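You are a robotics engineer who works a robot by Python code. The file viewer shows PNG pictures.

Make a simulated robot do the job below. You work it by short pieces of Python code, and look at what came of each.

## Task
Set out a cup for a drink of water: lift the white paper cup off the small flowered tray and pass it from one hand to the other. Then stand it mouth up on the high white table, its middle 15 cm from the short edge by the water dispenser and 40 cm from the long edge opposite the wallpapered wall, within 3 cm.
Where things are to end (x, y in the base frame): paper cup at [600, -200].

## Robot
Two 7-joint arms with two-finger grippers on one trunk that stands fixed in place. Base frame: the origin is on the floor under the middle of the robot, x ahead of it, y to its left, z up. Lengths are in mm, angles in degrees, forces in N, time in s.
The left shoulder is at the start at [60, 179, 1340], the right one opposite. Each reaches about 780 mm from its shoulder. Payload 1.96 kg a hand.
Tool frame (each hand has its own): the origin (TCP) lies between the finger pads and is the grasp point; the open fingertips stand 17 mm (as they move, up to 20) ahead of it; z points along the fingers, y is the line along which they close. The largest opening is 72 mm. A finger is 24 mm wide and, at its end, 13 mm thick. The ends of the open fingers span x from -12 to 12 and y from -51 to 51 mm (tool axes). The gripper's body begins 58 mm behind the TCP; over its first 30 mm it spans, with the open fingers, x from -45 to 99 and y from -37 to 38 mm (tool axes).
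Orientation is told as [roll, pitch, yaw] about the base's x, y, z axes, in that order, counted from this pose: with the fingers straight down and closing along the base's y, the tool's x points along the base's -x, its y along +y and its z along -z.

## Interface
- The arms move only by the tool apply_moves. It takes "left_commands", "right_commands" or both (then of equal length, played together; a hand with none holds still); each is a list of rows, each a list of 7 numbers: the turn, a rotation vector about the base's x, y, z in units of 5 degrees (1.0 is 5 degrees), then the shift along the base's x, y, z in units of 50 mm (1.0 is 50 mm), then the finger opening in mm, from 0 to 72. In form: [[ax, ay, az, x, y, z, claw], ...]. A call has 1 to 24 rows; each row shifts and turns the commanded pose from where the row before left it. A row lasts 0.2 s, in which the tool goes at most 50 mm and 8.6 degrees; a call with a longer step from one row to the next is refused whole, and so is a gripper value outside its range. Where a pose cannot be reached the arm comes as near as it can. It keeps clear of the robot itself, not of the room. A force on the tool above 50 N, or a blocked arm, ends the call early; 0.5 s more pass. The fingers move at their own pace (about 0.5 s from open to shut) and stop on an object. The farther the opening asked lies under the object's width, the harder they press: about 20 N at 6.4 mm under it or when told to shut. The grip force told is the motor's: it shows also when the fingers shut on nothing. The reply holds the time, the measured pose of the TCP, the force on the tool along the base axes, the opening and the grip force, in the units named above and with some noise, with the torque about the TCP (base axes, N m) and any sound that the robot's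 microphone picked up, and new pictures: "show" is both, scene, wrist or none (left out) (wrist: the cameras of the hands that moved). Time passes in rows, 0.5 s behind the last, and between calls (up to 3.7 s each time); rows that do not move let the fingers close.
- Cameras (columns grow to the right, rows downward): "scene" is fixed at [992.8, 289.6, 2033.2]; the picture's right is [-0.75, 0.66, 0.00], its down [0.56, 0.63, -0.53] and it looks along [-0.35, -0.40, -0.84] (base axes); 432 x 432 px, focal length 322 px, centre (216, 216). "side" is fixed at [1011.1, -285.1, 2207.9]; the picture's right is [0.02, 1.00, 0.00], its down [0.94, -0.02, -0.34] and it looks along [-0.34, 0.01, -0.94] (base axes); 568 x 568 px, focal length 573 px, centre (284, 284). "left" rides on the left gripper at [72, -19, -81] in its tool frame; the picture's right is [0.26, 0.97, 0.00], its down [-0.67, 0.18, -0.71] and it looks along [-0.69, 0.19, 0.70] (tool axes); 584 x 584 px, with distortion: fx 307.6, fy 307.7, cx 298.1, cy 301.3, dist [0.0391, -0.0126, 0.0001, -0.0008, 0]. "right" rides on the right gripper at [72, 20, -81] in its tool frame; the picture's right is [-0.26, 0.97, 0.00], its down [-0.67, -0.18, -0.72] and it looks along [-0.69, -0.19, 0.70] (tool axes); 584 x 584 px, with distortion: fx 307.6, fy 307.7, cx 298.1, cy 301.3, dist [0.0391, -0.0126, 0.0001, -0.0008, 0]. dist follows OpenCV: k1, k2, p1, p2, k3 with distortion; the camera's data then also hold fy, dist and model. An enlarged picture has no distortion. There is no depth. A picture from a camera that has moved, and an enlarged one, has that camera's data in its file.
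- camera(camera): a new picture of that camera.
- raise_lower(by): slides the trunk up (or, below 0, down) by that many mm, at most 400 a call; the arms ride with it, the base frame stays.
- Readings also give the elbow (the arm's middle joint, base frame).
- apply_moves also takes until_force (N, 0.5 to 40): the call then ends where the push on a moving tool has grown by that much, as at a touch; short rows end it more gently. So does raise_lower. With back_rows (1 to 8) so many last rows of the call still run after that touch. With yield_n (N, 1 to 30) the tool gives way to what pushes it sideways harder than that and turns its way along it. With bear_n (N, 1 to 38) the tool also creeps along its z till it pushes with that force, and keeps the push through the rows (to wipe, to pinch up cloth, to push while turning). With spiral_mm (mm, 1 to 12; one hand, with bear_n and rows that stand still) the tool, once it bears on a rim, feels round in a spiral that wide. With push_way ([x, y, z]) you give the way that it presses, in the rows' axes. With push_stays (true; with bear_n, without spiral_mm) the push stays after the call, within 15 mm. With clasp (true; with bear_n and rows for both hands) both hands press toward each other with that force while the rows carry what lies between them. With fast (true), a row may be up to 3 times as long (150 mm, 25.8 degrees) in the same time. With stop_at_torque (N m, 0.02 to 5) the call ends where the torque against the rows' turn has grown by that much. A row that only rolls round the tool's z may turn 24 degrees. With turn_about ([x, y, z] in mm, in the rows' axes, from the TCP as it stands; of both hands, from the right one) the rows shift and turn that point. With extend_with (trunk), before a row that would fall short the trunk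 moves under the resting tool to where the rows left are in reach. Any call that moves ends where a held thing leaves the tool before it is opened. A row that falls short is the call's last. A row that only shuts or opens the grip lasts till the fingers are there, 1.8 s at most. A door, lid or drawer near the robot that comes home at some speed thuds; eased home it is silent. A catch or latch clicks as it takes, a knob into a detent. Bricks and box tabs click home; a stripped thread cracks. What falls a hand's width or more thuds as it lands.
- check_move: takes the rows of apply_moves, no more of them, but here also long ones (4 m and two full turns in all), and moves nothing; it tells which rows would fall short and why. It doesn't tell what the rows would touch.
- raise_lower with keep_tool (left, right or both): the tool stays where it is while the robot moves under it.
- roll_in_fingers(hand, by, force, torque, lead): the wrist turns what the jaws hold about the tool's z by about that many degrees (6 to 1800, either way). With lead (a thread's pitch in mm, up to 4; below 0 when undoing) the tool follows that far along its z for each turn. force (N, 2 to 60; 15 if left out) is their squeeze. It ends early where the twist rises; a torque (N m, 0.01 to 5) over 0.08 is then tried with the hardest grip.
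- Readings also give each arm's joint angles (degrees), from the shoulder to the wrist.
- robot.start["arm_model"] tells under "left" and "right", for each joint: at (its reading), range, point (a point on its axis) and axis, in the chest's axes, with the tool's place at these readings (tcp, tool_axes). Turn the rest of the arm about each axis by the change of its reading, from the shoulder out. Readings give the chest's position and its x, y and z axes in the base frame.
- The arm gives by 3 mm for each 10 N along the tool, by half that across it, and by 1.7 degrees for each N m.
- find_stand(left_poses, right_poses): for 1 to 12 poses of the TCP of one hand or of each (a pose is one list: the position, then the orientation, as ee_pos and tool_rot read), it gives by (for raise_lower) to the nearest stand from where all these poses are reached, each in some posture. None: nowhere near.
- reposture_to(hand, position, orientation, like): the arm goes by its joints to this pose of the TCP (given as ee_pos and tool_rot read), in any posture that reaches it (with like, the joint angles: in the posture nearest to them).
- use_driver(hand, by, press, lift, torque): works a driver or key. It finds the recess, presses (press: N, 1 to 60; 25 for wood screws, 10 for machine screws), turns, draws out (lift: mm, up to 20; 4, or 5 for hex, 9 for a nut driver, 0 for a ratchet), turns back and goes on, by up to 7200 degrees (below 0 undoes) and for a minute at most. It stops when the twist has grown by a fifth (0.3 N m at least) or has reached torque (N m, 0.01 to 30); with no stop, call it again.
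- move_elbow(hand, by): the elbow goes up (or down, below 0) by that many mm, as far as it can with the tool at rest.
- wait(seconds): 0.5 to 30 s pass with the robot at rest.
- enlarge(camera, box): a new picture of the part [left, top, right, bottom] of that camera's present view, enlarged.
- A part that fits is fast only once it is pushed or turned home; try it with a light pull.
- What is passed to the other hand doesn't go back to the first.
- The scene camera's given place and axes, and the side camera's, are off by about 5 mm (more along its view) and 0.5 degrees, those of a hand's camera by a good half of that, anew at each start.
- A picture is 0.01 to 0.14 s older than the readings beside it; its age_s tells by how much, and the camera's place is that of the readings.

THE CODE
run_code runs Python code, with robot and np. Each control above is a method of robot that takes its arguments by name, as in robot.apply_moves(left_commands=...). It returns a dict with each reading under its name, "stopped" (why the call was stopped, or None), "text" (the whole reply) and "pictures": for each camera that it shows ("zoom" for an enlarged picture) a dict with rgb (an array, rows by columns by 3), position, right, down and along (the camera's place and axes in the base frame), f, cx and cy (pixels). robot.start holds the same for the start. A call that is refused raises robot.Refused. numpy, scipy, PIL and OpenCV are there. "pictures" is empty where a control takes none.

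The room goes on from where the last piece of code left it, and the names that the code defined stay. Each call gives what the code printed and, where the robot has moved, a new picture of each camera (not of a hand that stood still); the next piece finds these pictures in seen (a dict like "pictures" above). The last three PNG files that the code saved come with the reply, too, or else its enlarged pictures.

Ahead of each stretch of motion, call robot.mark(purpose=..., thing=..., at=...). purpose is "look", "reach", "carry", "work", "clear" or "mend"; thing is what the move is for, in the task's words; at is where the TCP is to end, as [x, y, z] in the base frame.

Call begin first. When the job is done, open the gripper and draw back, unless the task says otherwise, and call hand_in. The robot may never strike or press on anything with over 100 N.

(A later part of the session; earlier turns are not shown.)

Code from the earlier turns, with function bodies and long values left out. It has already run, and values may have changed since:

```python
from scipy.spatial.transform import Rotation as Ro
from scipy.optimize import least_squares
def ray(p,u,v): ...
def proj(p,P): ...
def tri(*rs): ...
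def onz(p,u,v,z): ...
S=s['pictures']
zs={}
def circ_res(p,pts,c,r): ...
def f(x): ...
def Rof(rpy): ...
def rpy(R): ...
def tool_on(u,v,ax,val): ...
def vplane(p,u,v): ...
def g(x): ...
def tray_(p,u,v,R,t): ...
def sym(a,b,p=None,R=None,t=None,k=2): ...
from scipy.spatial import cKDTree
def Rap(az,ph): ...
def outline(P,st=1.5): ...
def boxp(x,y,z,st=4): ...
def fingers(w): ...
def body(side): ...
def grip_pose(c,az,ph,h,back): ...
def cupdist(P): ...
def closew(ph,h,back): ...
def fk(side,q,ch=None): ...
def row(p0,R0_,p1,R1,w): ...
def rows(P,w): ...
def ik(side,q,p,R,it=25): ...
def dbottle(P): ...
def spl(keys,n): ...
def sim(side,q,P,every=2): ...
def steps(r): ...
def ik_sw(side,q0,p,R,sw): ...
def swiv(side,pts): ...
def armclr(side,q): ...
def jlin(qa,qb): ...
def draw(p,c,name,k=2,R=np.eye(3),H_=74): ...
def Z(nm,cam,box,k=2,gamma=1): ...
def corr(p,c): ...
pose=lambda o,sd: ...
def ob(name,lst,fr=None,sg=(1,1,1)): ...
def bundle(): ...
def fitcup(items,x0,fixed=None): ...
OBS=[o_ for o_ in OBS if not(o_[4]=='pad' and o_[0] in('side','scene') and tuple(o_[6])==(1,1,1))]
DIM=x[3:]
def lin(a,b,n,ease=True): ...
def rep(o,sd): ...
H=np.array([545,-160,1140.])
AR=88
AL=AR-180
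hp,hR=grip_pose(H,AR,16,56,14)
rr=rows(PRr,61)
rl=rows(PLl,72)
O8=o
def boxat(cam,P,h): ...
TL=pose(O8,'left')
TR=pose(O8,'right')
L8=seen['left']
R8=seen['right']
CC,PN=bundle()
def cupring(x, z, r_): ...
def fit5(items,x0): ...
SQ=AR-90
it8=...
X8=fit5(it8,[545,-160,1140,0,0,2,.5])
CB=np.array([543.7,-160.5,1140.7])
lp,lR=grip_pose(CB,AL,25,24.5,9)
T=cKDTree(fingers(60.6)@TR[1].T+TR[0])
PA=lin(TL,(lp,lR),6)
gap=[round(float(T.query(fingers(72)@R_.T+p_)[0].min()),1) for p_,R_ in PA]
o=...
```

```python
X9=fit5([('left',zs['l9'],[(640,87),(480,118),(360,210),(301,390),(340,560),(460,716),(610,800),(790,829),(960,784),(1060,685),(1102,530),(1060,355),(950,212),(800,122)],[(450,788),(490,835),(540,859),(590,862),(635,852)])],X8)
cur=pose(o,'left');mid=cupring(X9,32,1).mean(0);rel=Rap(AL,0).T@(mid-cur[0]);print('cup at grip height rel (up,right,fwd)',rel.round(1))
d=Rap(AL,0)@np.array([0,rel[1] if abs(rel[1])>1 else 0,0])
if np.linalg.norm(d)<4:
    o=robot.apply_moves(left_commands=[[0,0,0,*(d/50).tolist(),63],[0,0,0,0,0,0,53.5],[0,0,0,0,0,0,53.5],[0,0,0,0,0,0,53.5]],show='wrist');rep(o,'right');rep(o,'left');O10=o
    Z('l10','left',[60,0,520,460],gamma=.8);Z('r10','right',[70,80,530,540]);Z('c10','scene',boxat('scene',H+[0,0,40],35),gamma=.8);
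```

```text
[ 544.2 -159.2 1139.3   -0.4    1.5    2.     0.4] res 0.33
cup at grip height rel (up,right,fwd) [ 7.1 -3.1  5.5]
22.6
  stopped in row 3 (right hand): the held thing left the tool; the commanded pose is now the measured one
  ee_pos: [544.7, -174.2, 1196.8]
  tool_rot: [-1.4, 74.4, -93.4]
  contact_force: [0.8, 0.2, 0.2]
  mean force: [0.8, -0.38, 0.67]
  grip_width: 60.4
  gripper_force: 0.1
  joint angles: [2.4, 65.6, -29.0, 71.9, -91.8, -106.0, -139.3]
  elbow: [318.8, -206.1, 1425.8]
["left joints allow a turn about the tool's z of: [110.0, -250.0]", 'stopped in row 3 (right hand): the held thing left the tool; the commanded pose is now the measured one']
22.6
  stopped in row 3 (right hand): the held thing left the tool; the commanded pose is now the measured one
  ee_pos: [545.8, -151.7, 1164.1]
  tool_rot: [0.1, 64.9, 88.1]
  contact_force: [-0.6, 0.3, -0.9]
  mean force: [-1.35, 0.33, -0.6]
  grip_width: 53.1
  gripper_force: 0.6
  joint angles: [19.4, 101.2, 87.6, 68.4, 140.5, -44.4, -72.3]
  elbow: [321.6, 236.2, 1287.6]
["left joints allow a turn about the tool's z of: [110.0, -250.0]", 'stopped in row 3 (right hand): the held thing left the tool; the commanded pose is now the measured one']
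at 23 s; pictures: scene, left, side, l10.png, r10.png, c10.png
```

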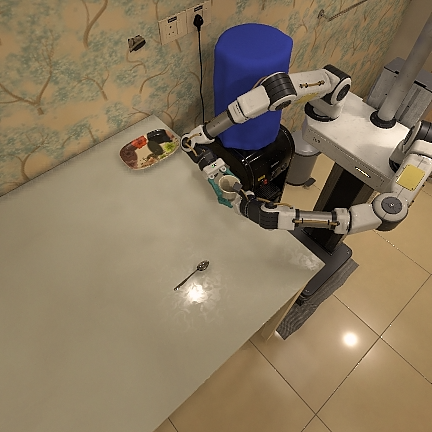

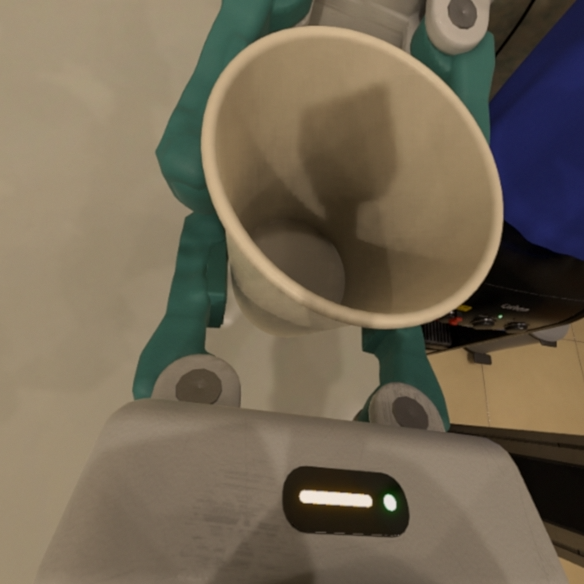

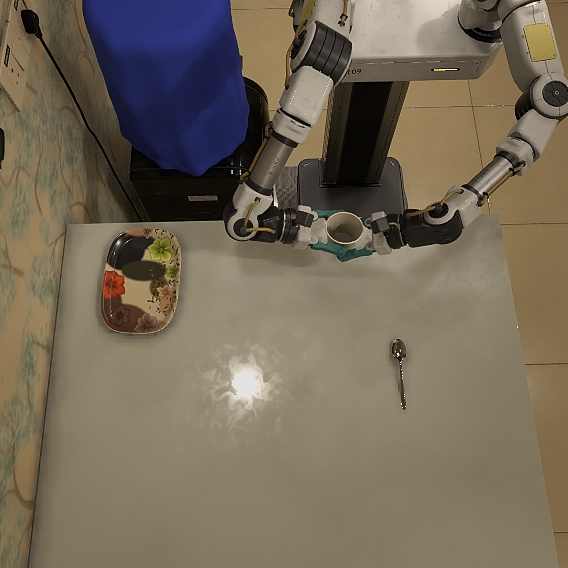

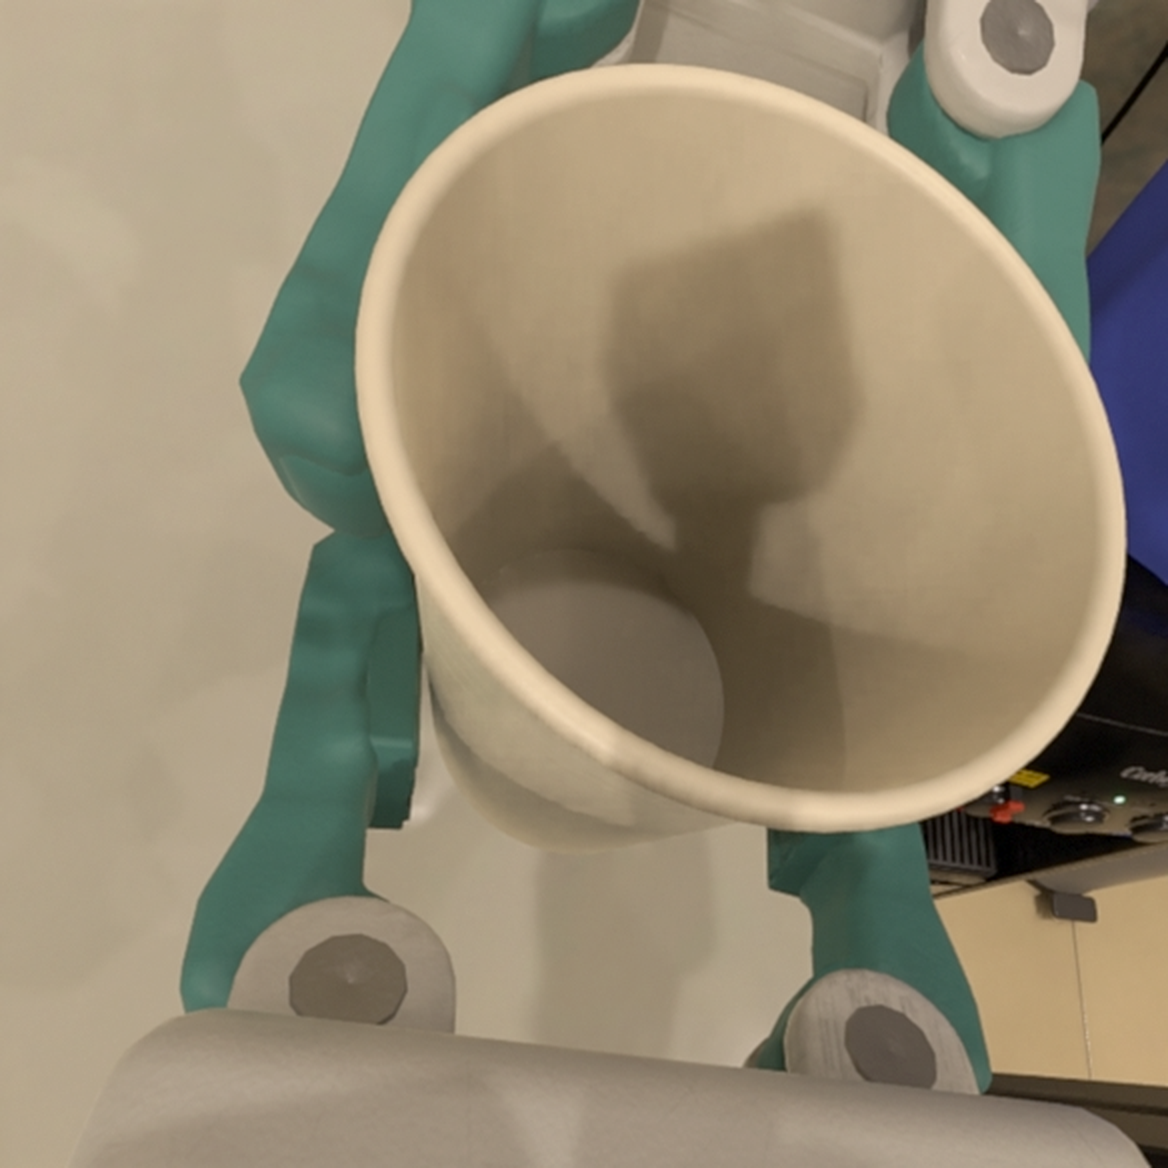

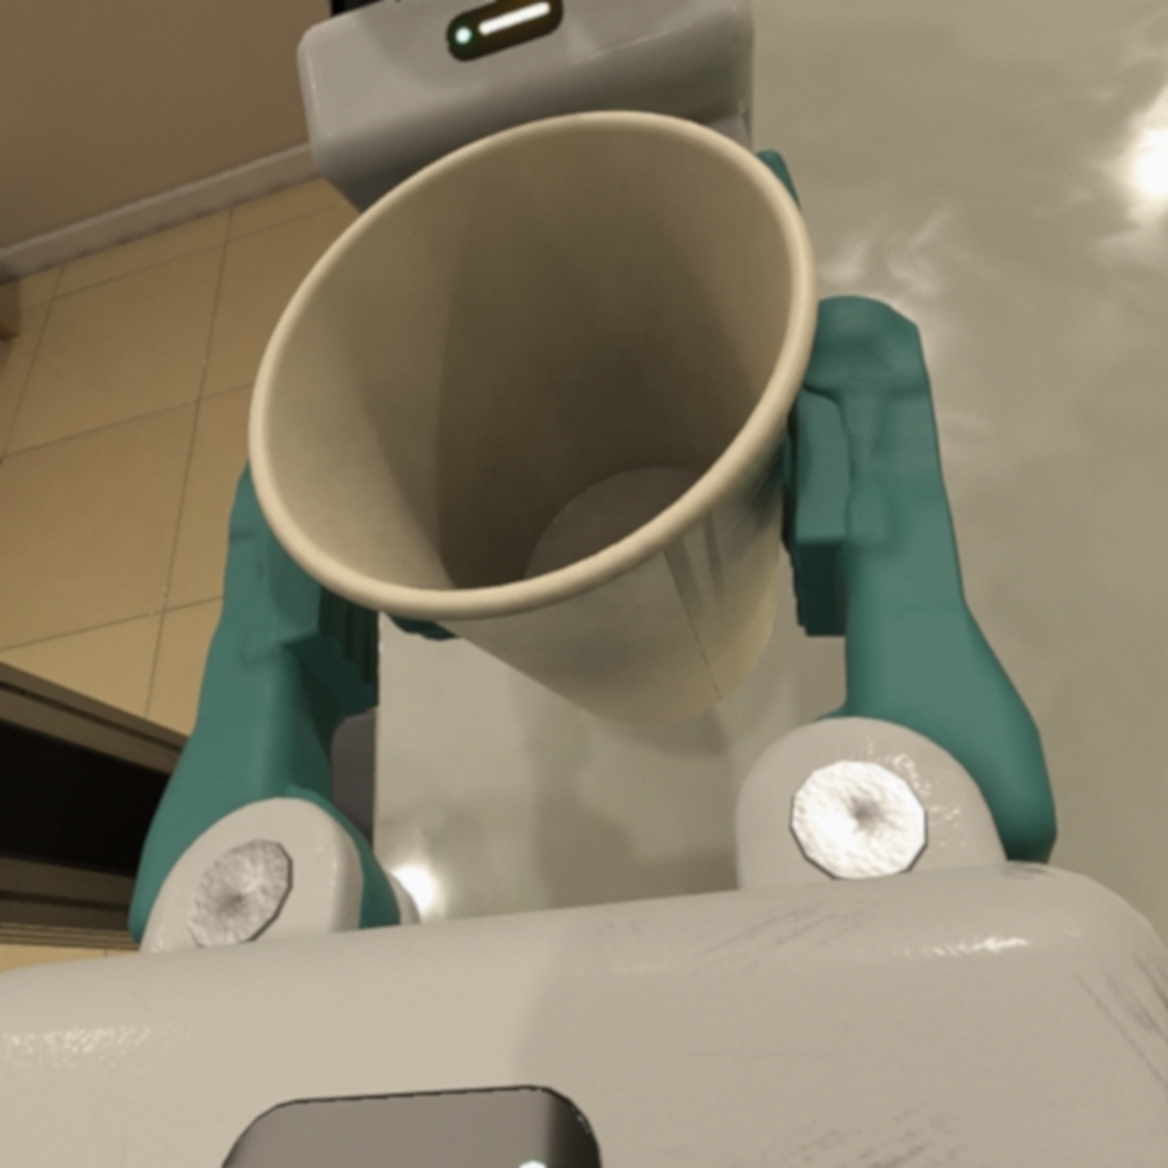

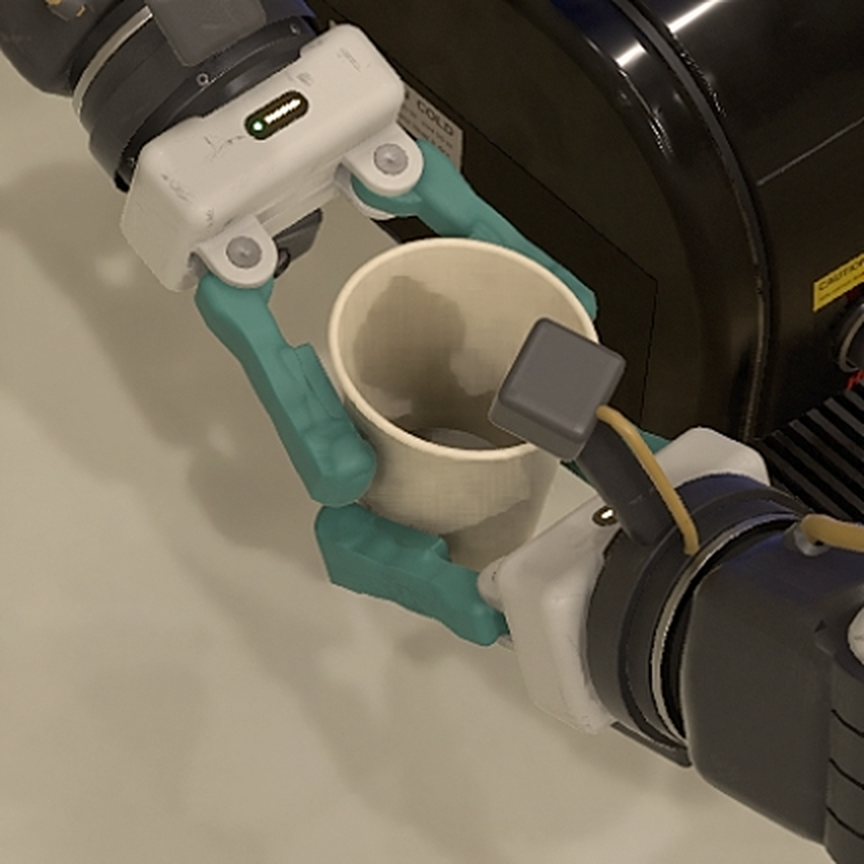

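```python
X10=fit5([('left',zs['l10'],[(650,64),(520,90),(415,175),(356,340),(390,520),(500,690),(620,775),(840,833),(990,792),(1085,695),(1126,530),(1088,360),(970,203),(820,104)],[(450,775),(485,820),(530,845),(580,852),(630,843)])],X9)
X10r=fit5([('right',zs['r10'],[(610,110),(460,148),(335,238),(268,340),(249,425),(295,545),(460,619),(610,578),(730,487),(797,380),(818,280),(770,166)],[(610,718),(650,727),(710,708),(755,660),(775,610)])],X9)
cur=pose(o,'left')
def cupd5(X,P):
    Q=(P-X[:3])@Ro.from_rotvec(np.radians([X[3],X[4],0])).as_matrix()@Ro.from_euler('z',SQ,degrees=True).as_matrix()
    Q[:,0]/=1-X[5]/35.4;return cupdist(Q)
F=fingers(53.1);D=cupd5(X10,F@cur[1].T+cur[0]);print('left finger gaps',D[F[:,1]>0].min().round(1),D[F[:,1]<0].min().round(1))
F=fingers(60.4);c=pose(o,'right');D=cupd5(X10r,F@c[1].T+c[0]);print('right finger gaps',D[F[:,1]>0].min().round(1),D[F[:,1]<0].min().round(1))
```

```text
[ 548.7 -160.  1141.4   -1.3   -1.8    2.5    0.5] res 0.36
[ 549.2 -161.4 1143.4   -1.    -1.9    2.8    1. ] res 0.43
left finger gaps 1.8 -2.6
right finger gaps -0.9 3.0
at 23 s; pictures: none, as the robot has not moved
```

```python
c=pose(o,'right');zb=-c[1][:,2]
PB=spl([[0,*c[0],AR,16],[3,*(c[0]+45*zb),AR,16],[9,520,-365,1250,72,20]],9);PB[0]=c
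rb_=[[0,0,0,0,0,0,72]]+rows(PB,72);print(steps(rb_))
sim('right',o['right_joint angles'],PB,3)
ck=robot.check_move(right_commands=rb_)['text'];print(ck)
if 'every row' in ck:
    robot.mark(purpose='clear',thing='white paper cup',at=[520,-365,1250])
    o=robot.apply_moves(right_commands=rb_,show='wrist');rep(o,'right');rep(o,'left');O11=o
    Z('l11','left',[60,0,520,460],gamma=.8);Z('s11','side',boxat('side',H+[0,0,40],50),gamma=.8);Z('r11','right',[130,0,370,240],gamma=.8);
```

```text
(np.float64(4.4), np.float64(31.9))
0 [ 545. -174. 1197.] [   3.   67.  -29.   70.  -92. -106. -138.] err 0.0 elb [ 320. -208. 1420.] arm-bottle 125 hand-bottle 274 ymin -398 zmin 1169
3 [ 543. -218. 1209.] [   8.   68.  -30.   65.  -93. -110. -137.] err 0.0 elb [ 318. -232. 1414.] arm-bottle 117 hand-bottle 261 ymin -441 zmin 1182
6 [ 536. -281. 1227.] [  15.   68.  -33.   61.  -93. -113. -135.] err 0.0 elb [ 309. -262. 1416.] arm-bottle 104 hand-bottle 228 ymin -506 zmin 1201
9 [ 520. -365. 1250.] [  23.   65.  -36.   61.  -92. -113. -131.] err 0.0 elb [ 290. -297. 1427.] arm-bottle 82 hand-bottle 174 ymin -587 zmin 1228
every row is in reach
25.7
  None
  ee_pos: [520.4, -363.9, 1248.6]
  tool_rot: [0.1, 70.3, -108.0]
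  contact_force: [0.9, 0.3, -0.1]
  mean force: None
  grip_width: 72.3
  gripper_force: 0.1
  joint angles: [32.0, 60.5, -17.2, 62.3, -106.7, -104.6, -130.9]
  elbow: [269.3, -322.2, 1445.5]
["right joints allow a turn about the tool's z of: [300.0, -40.0]"]
25.7
  None
  ee_pos: [546.1, -151.6, 1164.0]
  tool_rot: [0.3, 64.9, 88.4]
  contact_force: [0.4, 0.6, -0.1]
  mean force: None
  grip_width: 53.4
  gripper_force: 1.1
  joint angles: [19.4, 101.2, 87.7, 68.2, 140.6, -44.5, -72.4]
  elbow: [321.6, 236.2, 1287.6]
["right joints allow a turn about the tool's z of: [300.0, -40.0]"]
at 26 s; pictures: scene, right, side, l11.png, s11.png, r11.png
```

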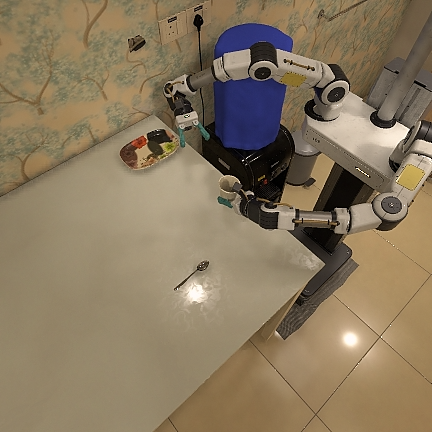

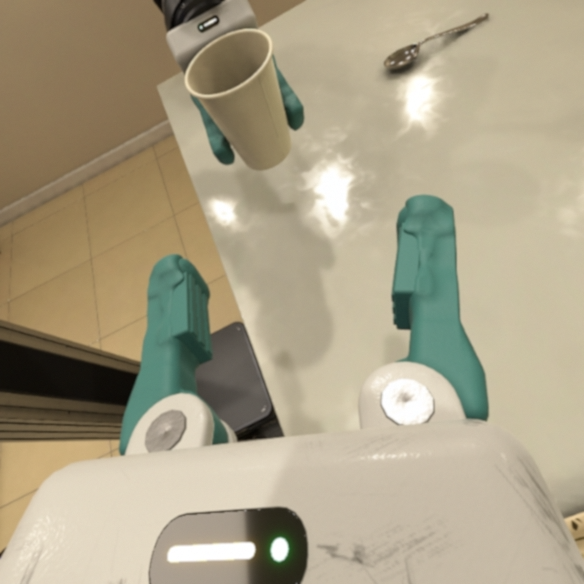

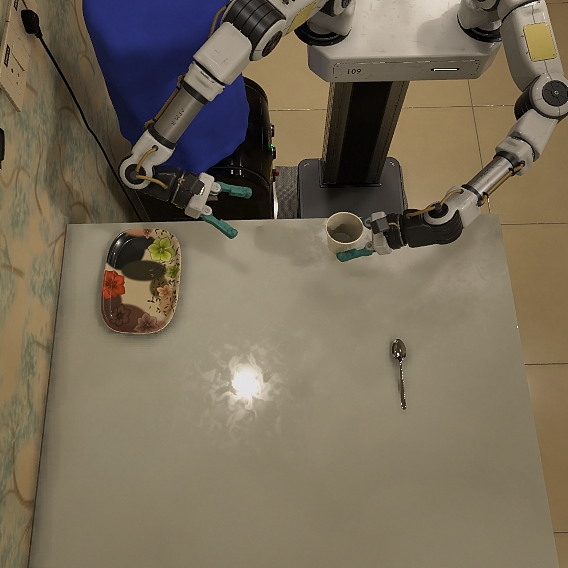

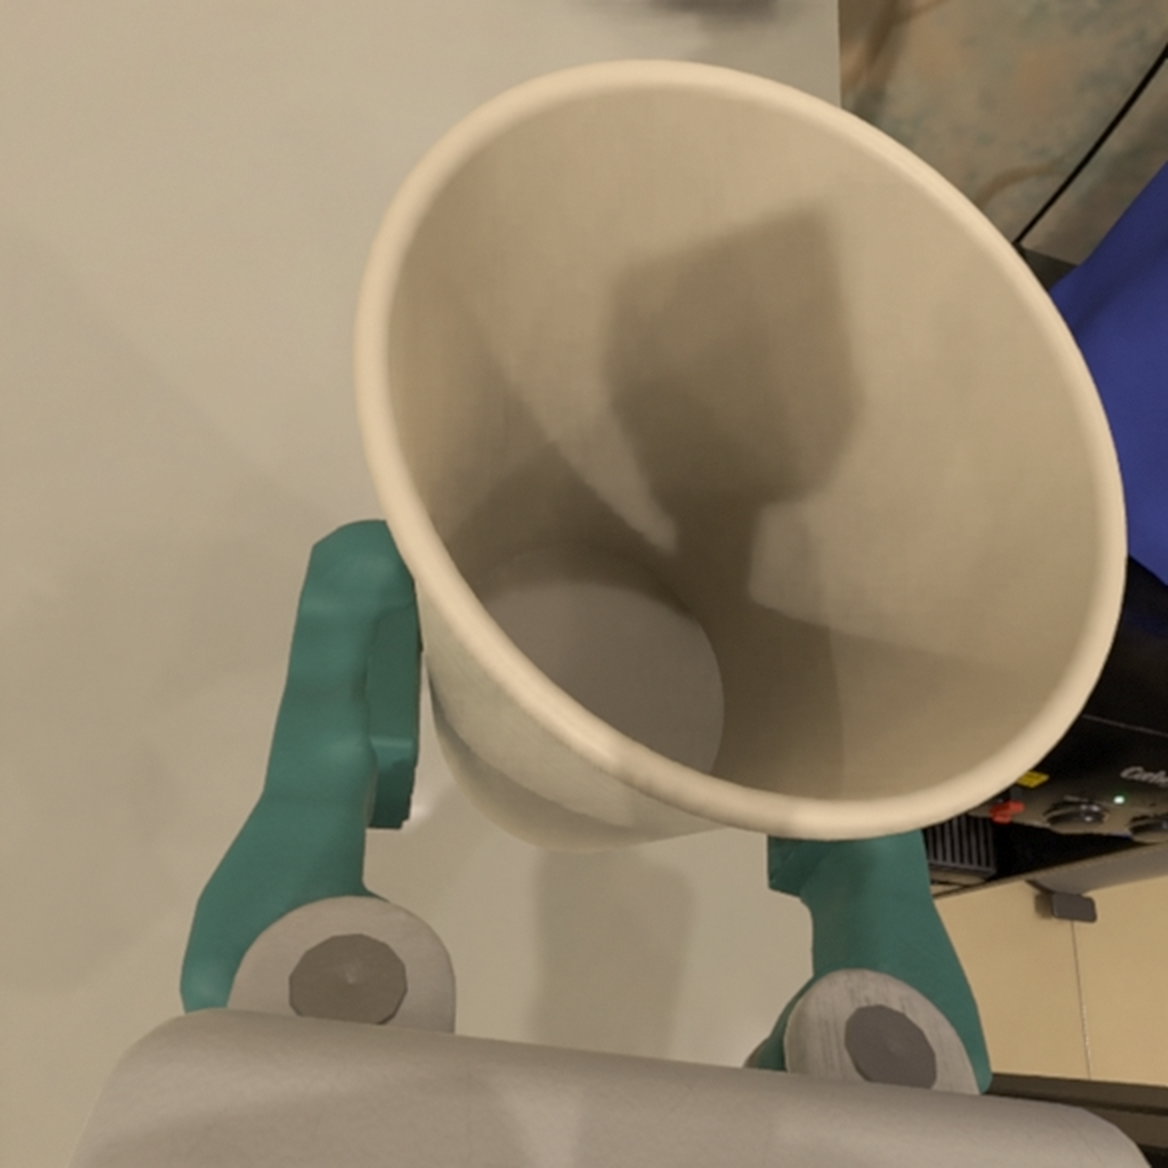

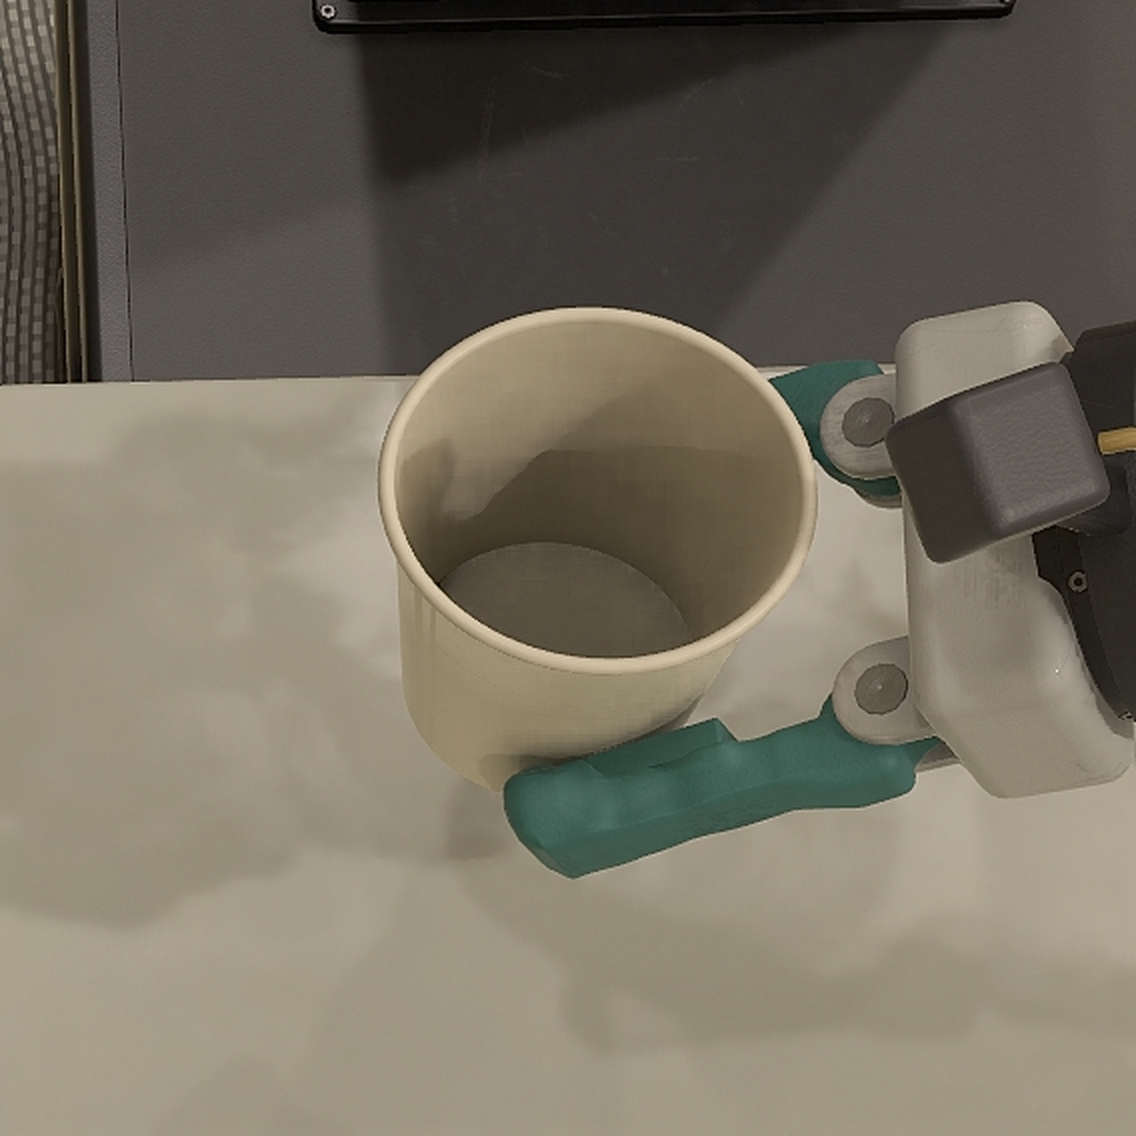

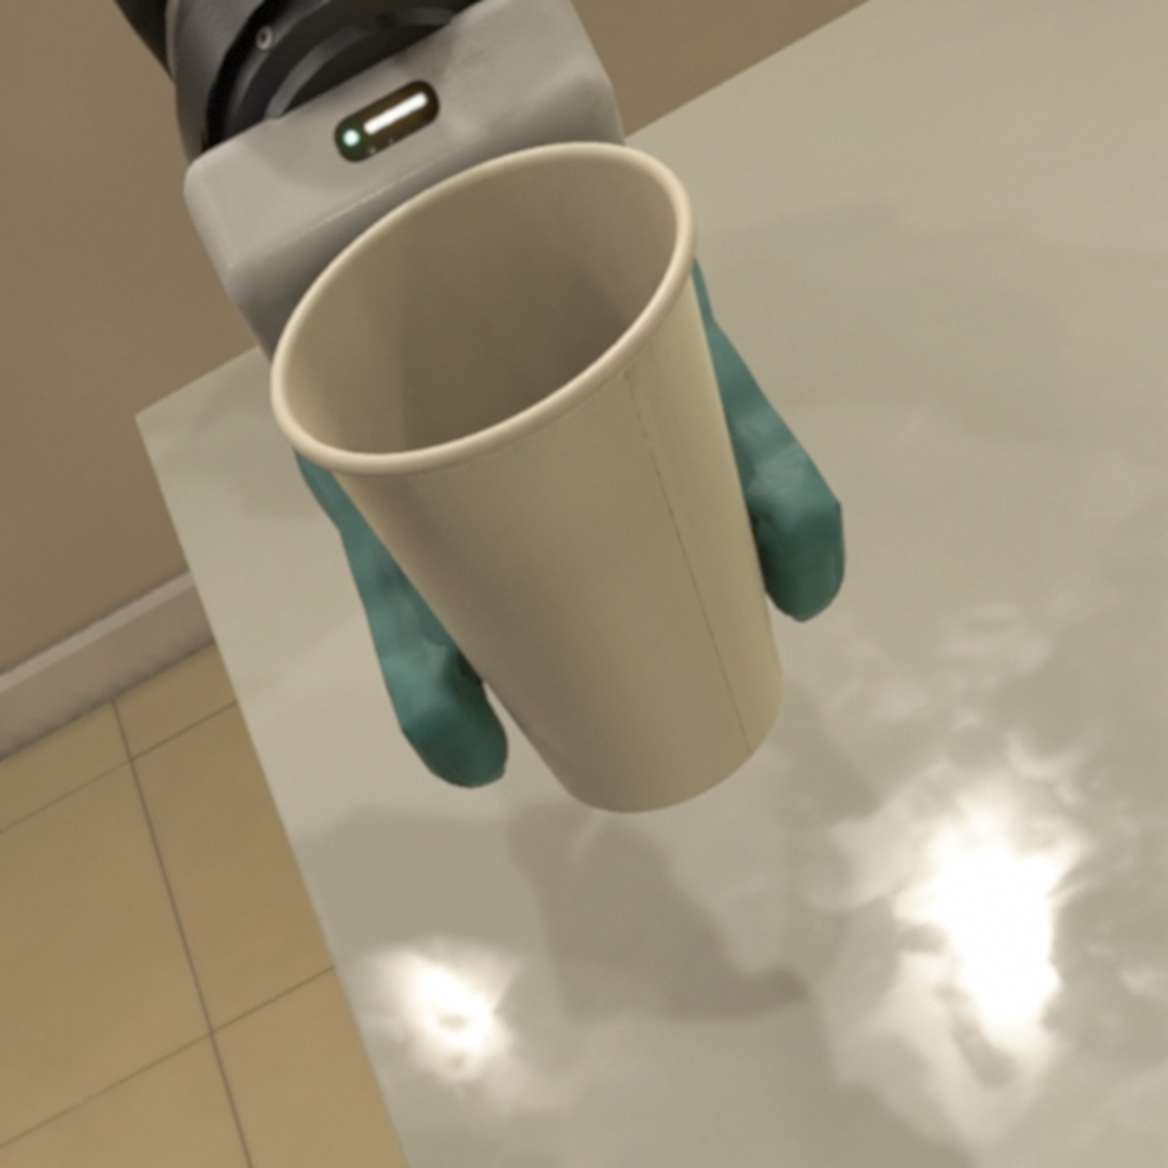

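```python
TL11=pose(O11,'left')
ob('cl',[('right',zs['r11'],136,418)])
ob('led',[('right',zs['r11'],352,137)],TL11)
ob('piv',[('side',zs['s11'],882,689)],TL11,(1,-1,1));ob('piv',[('side',zs['s11'],869,421)],TL11)
OBS=[o_ for o_ in OBS if not(o_[4]=='pad' and o_[0]=='side' and tuple(o_[6])==(1,1,1))]
CC,PN=bundle()
it11=[('left',zs['l11'],[(650,60),(520,86),(413,173),(354,340),(390,522),(500,693),(620,780),(845,840),(990,798),(1085,700),(1127,530),(1088,358),(970,200),(820,101)],[(450,775),(485,820),(530,845),(580,852),(630,845)]),
('side',zs['s11'],[(590,306),(480,331),(405,397),(378,480),(430,600),(612,673),(735,642),(798,570),(818,500),(775,385),(690,325)],[(408,712),(430,750),(470,780)]),
('right',zs['r11'],[(585,141),(460,172),(350,247),(288,325),(271,390),(300,450),(385,474),(520,437),(620,365),(682,285),(696,225),(660,162)],[(580,799),(630,812),(700,793),(752,752),(779,705)])]
for i in it11: fit5([i],X10)
X11=fit5(it11,X10)
Rc=Ro.from_rotvec(np.radians([X11[3],X11[4],0])).as_matrix()
Dm=Ro.from_euler('z',12,degrees=True).as_matrix()@Rc.T
TZ=1071.0
plR=Dm@TL11[1];plp=np.array([600,-200,TZ])+Dm@(TL11[0]-X11[:3]);print(plp,plR[:,2],plR[:,1])
print('low finger',(fingers(53)@plR.T+plp)[:,2].min()-TZ,(fingers(72)@plR.T+plp)[:,2].min()-TZ,'low body',(body('left')@plR.T+plp)[:,2].min()-TZ)
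```

```text
side [-1.94  7.13 -0.78  0.46 -0.01  0.15]
scene [-9.95  3.62  1.36  0.08  0.26 -0.17]
right [ 3.3   0.41  7.15 -0.26 -0.24 -0.3 ]
left [-1.65  0.67 -2.01 -0.18 -0.08  0.16]
cl [ 450.4  201.5 1070.1]
cw [ 451.  -750.2 1071.6]
dled [  91.  -299.8  818.8]
green [ 519.3 -539.2 1075.2]
gtip [ 511.7 -568.7 1075.1]
led [ 24.8   6.4 -72.1]
mauve [ 685.1 -559.1 1074.9]
pad [  7.4  29.  -20.6]
peach [ 615.3 -525.3 1074.4]
pink [ 478.6 -569.1 1085.1]
piv [  9.4  24.9 -50.1]
sgreen [ 568.8 -513.3 1075.6]
res 2.44 0.7
[ 549.  -159.9 1141.7   -1.6   -1.6    2.6    0.5] res 0.28
[ 547.7 -163.4 1146.7   -2.1   -0.8    2.8    0.5] res 0.45
[ 548.5 -157.9 1141.6   -1.6   -1.9    2.2    1. ] res 0.24
[ 549.1 -160.1 1142.5   -1.1   -2.7    2.3    1. ] res 2.12
[ 596.34144757 -192.49769922 1092.81795214] [ 0.13680587 -0.88765189 -0.43972522] [-0.98312338 -0.17609134  0.04960091]
low finger 1.0843902414383138 1.3990436003832656 low body 6.124524733216049
at 26 s; pictures: none, as the robot has not moved
```

```python
XB=np.array([548.8,-159.5,1141.7]);Rc=Ro.from_rotvec(np.radians([-1.5,-1.7,0])).as_matrix()
Dm=Ro.from_euler('z',12,degrees=True).as_matrix()@Rc.T
plR=Dm@TL11[1];plp=np.array([600,-200,TZ])+Dm@(TL11[0]-XB);print(plp)
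P=lin(TL11,(plp+[0,0,12],plR),8)
P=[(p_+[0,0,14*np.sin(np.pi*k/8)**2],R_) for k,(p_,R_) in enumerate(P)]
rw=rows(P,53.5);ck=robot.check_move(left_commands=rw+[[0,0,0,0,0,-.3,53.5]])['text'];print(ck,steps(rw))
if 'every row' in ck:
    robot.mark(purpose='carry',thing='white paper cup',at=[float(x) for x in plp.round()])
    o=robot.apply_moves(left_commands=rw,show='wrist');rep(o,'left');O12=o
    u,v=proj(robot.camera(camera='right')['pictures']['right'],[600,-200,1110])[0]
    Z('l12','left',[60,0,520,460],gamma=.8);Z('c12','scene',boxat('scene',[600,-190,1110],30),gamma=.8);RB=[int(u-100),int(max(0,v-100)),int(u+100),int(max(0,v-100))+200];Z('r12','right',RB,gamma=.8);
```

```text
[ 596.48981959 -193.27016014 1093.56940161]
every row is in reach (np.float64(2.0), np.float64(16.7))
27.9
  None
  ee_pos: [596.9, -194.5, 1106.3]
  tool_rot: [3.6, 63.5, 103.5]
  contact_force: [-1.2, 0.8, 0.3]
  mean force: None
  grip_width: 53.4
  gripper_force: 1.3
  joint angles: [3.0, 106.6, 89.7, 44.8, 140.4, -38.0, -73.2]
  elbow: [321.7, 159.9, 1265.3]
["left joints allow a turn about the tool's z of: [100.0, -250.0]"]
at 28 s; pictures: scene, left, side, l12.png, c12.png, r12.png
```

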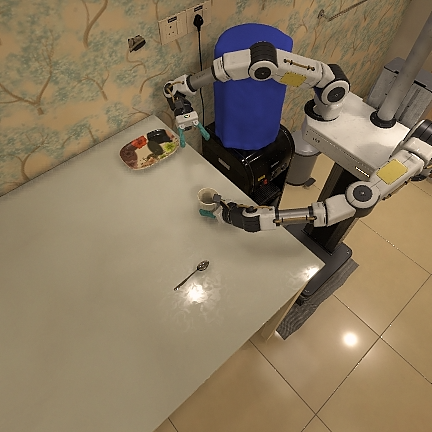

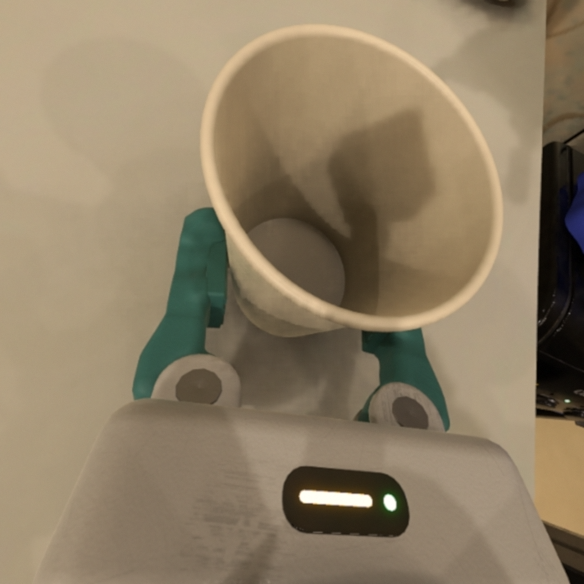

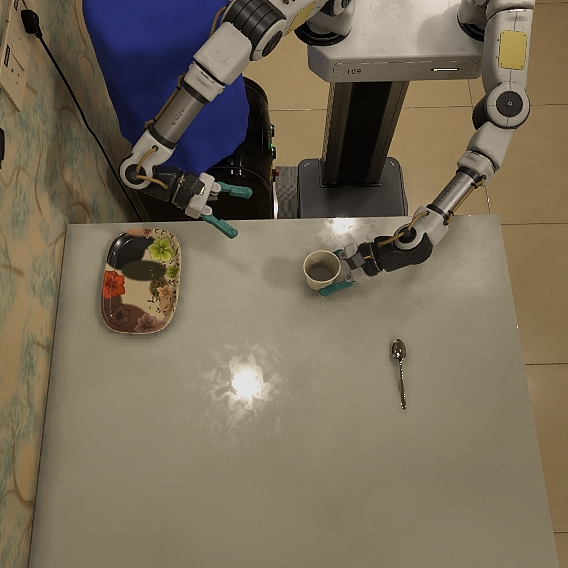

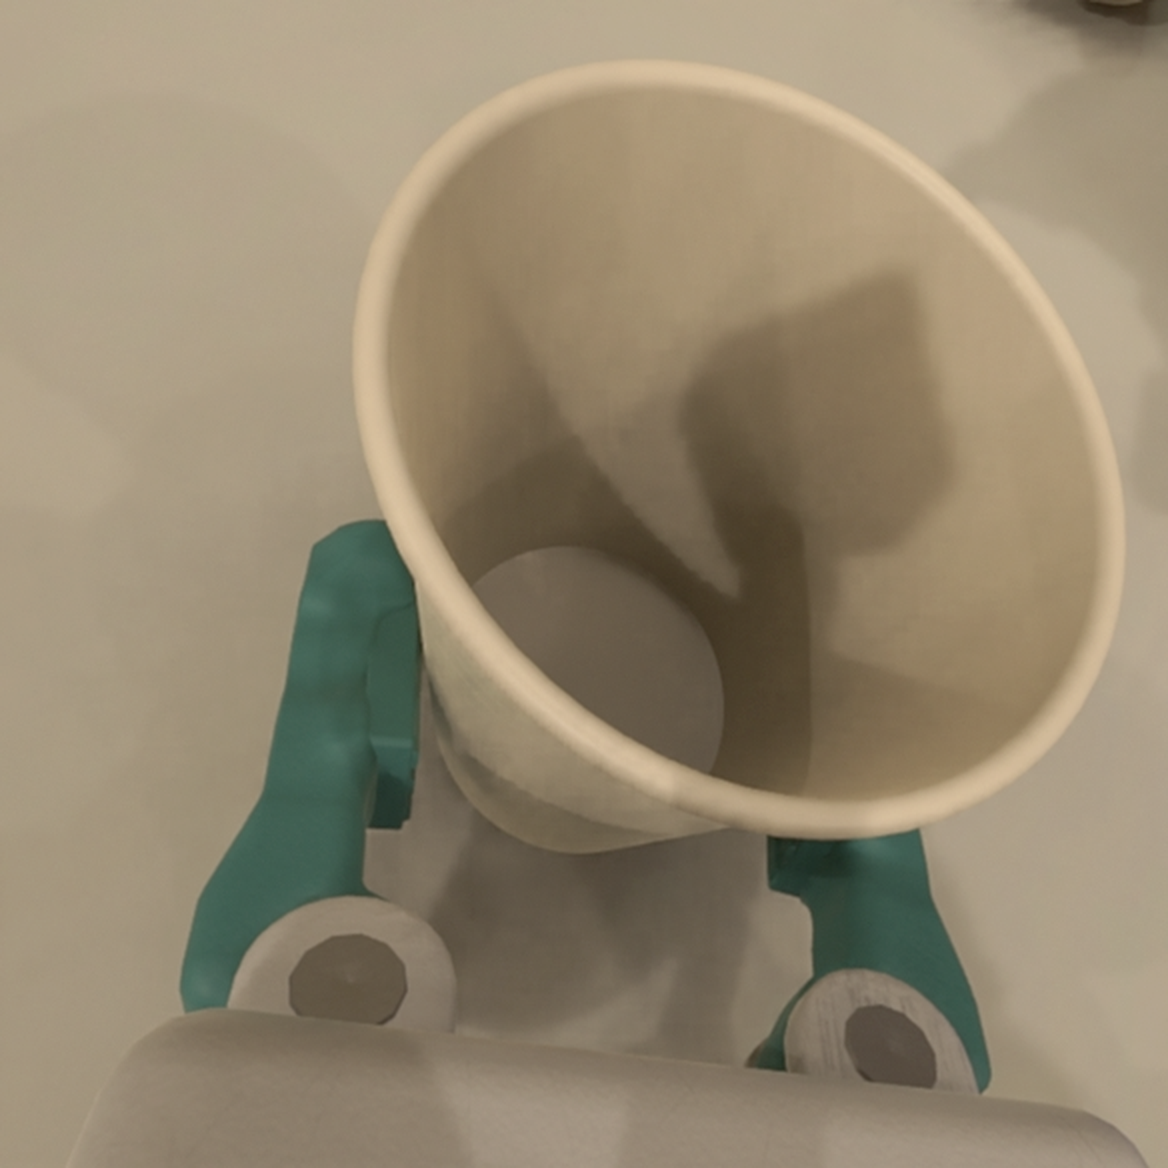

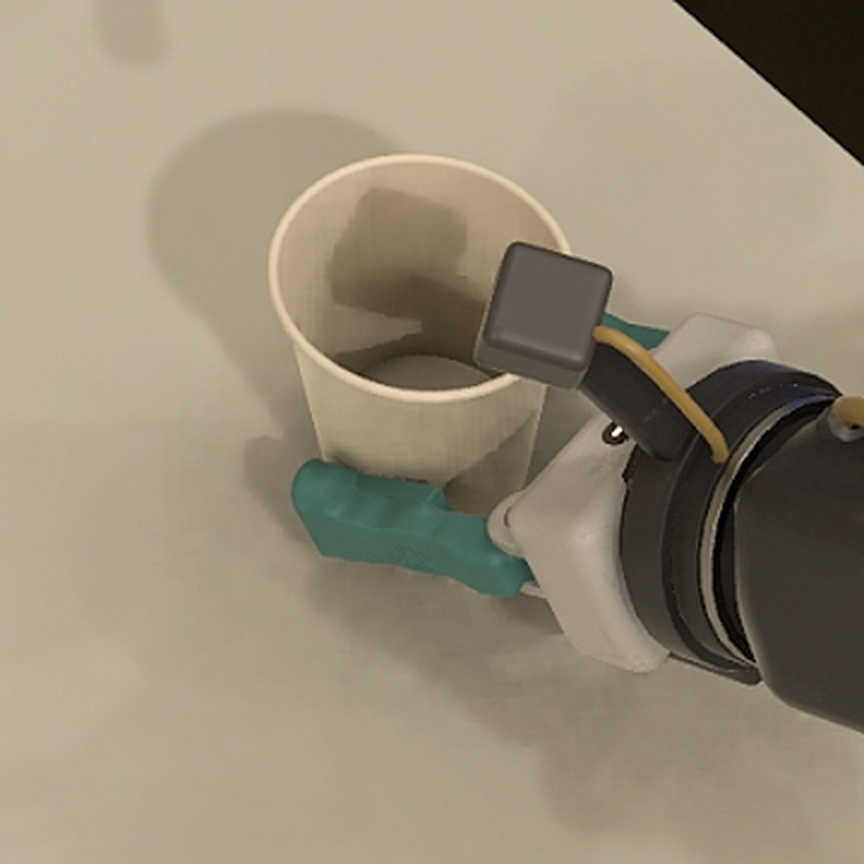

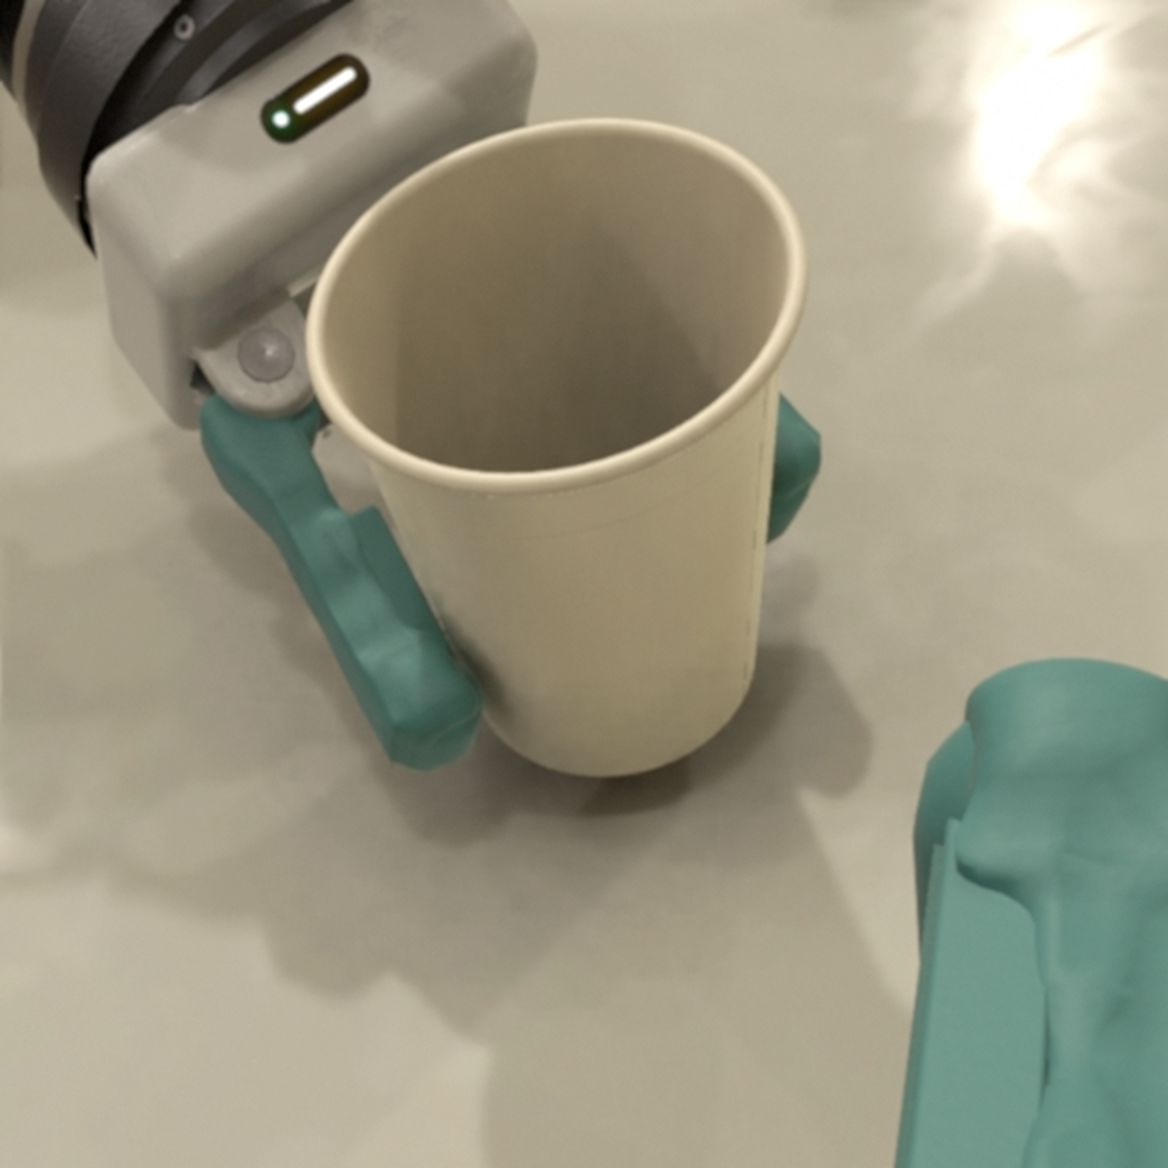

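```python
o=robot.apply_moves(left_commands=[[0,0,0,0,0,-d/50,53.5] for d in (3.5,3.5,2.5,2,1.5,1)],until_force=2.5,show='wrist');rep(o,'left');O13=o
Z('l13','left',[60,0,520,460],gamma=.8);Z('c13','scene',boxat('scene',[600,-190,1110],30),gamma=.8);Z('r13','right',RB,gamma=.8);
```

```text
29.8
  None
  ee_pos: [596.7, -193.8, 1092.1]
  tool_rot: [3.7, 63.4, 103.6]
  contact_force: [-0.1, -0.1, 0.7]
  mean force: None
  grip_width: 53.1
  gripper_force: 1.0
  joint angles: [1.5, 108.4, 90.8, 41.9, 140.7, -38.7, -75.7]
  elbow: [318.5, 150.8, 1255.5]
["left joints allow a turn about the tool's z of: [100.0, -250.0]"]
at 30 s; pictures: scene, left, side, l13.png, c13.png, r13.png
```

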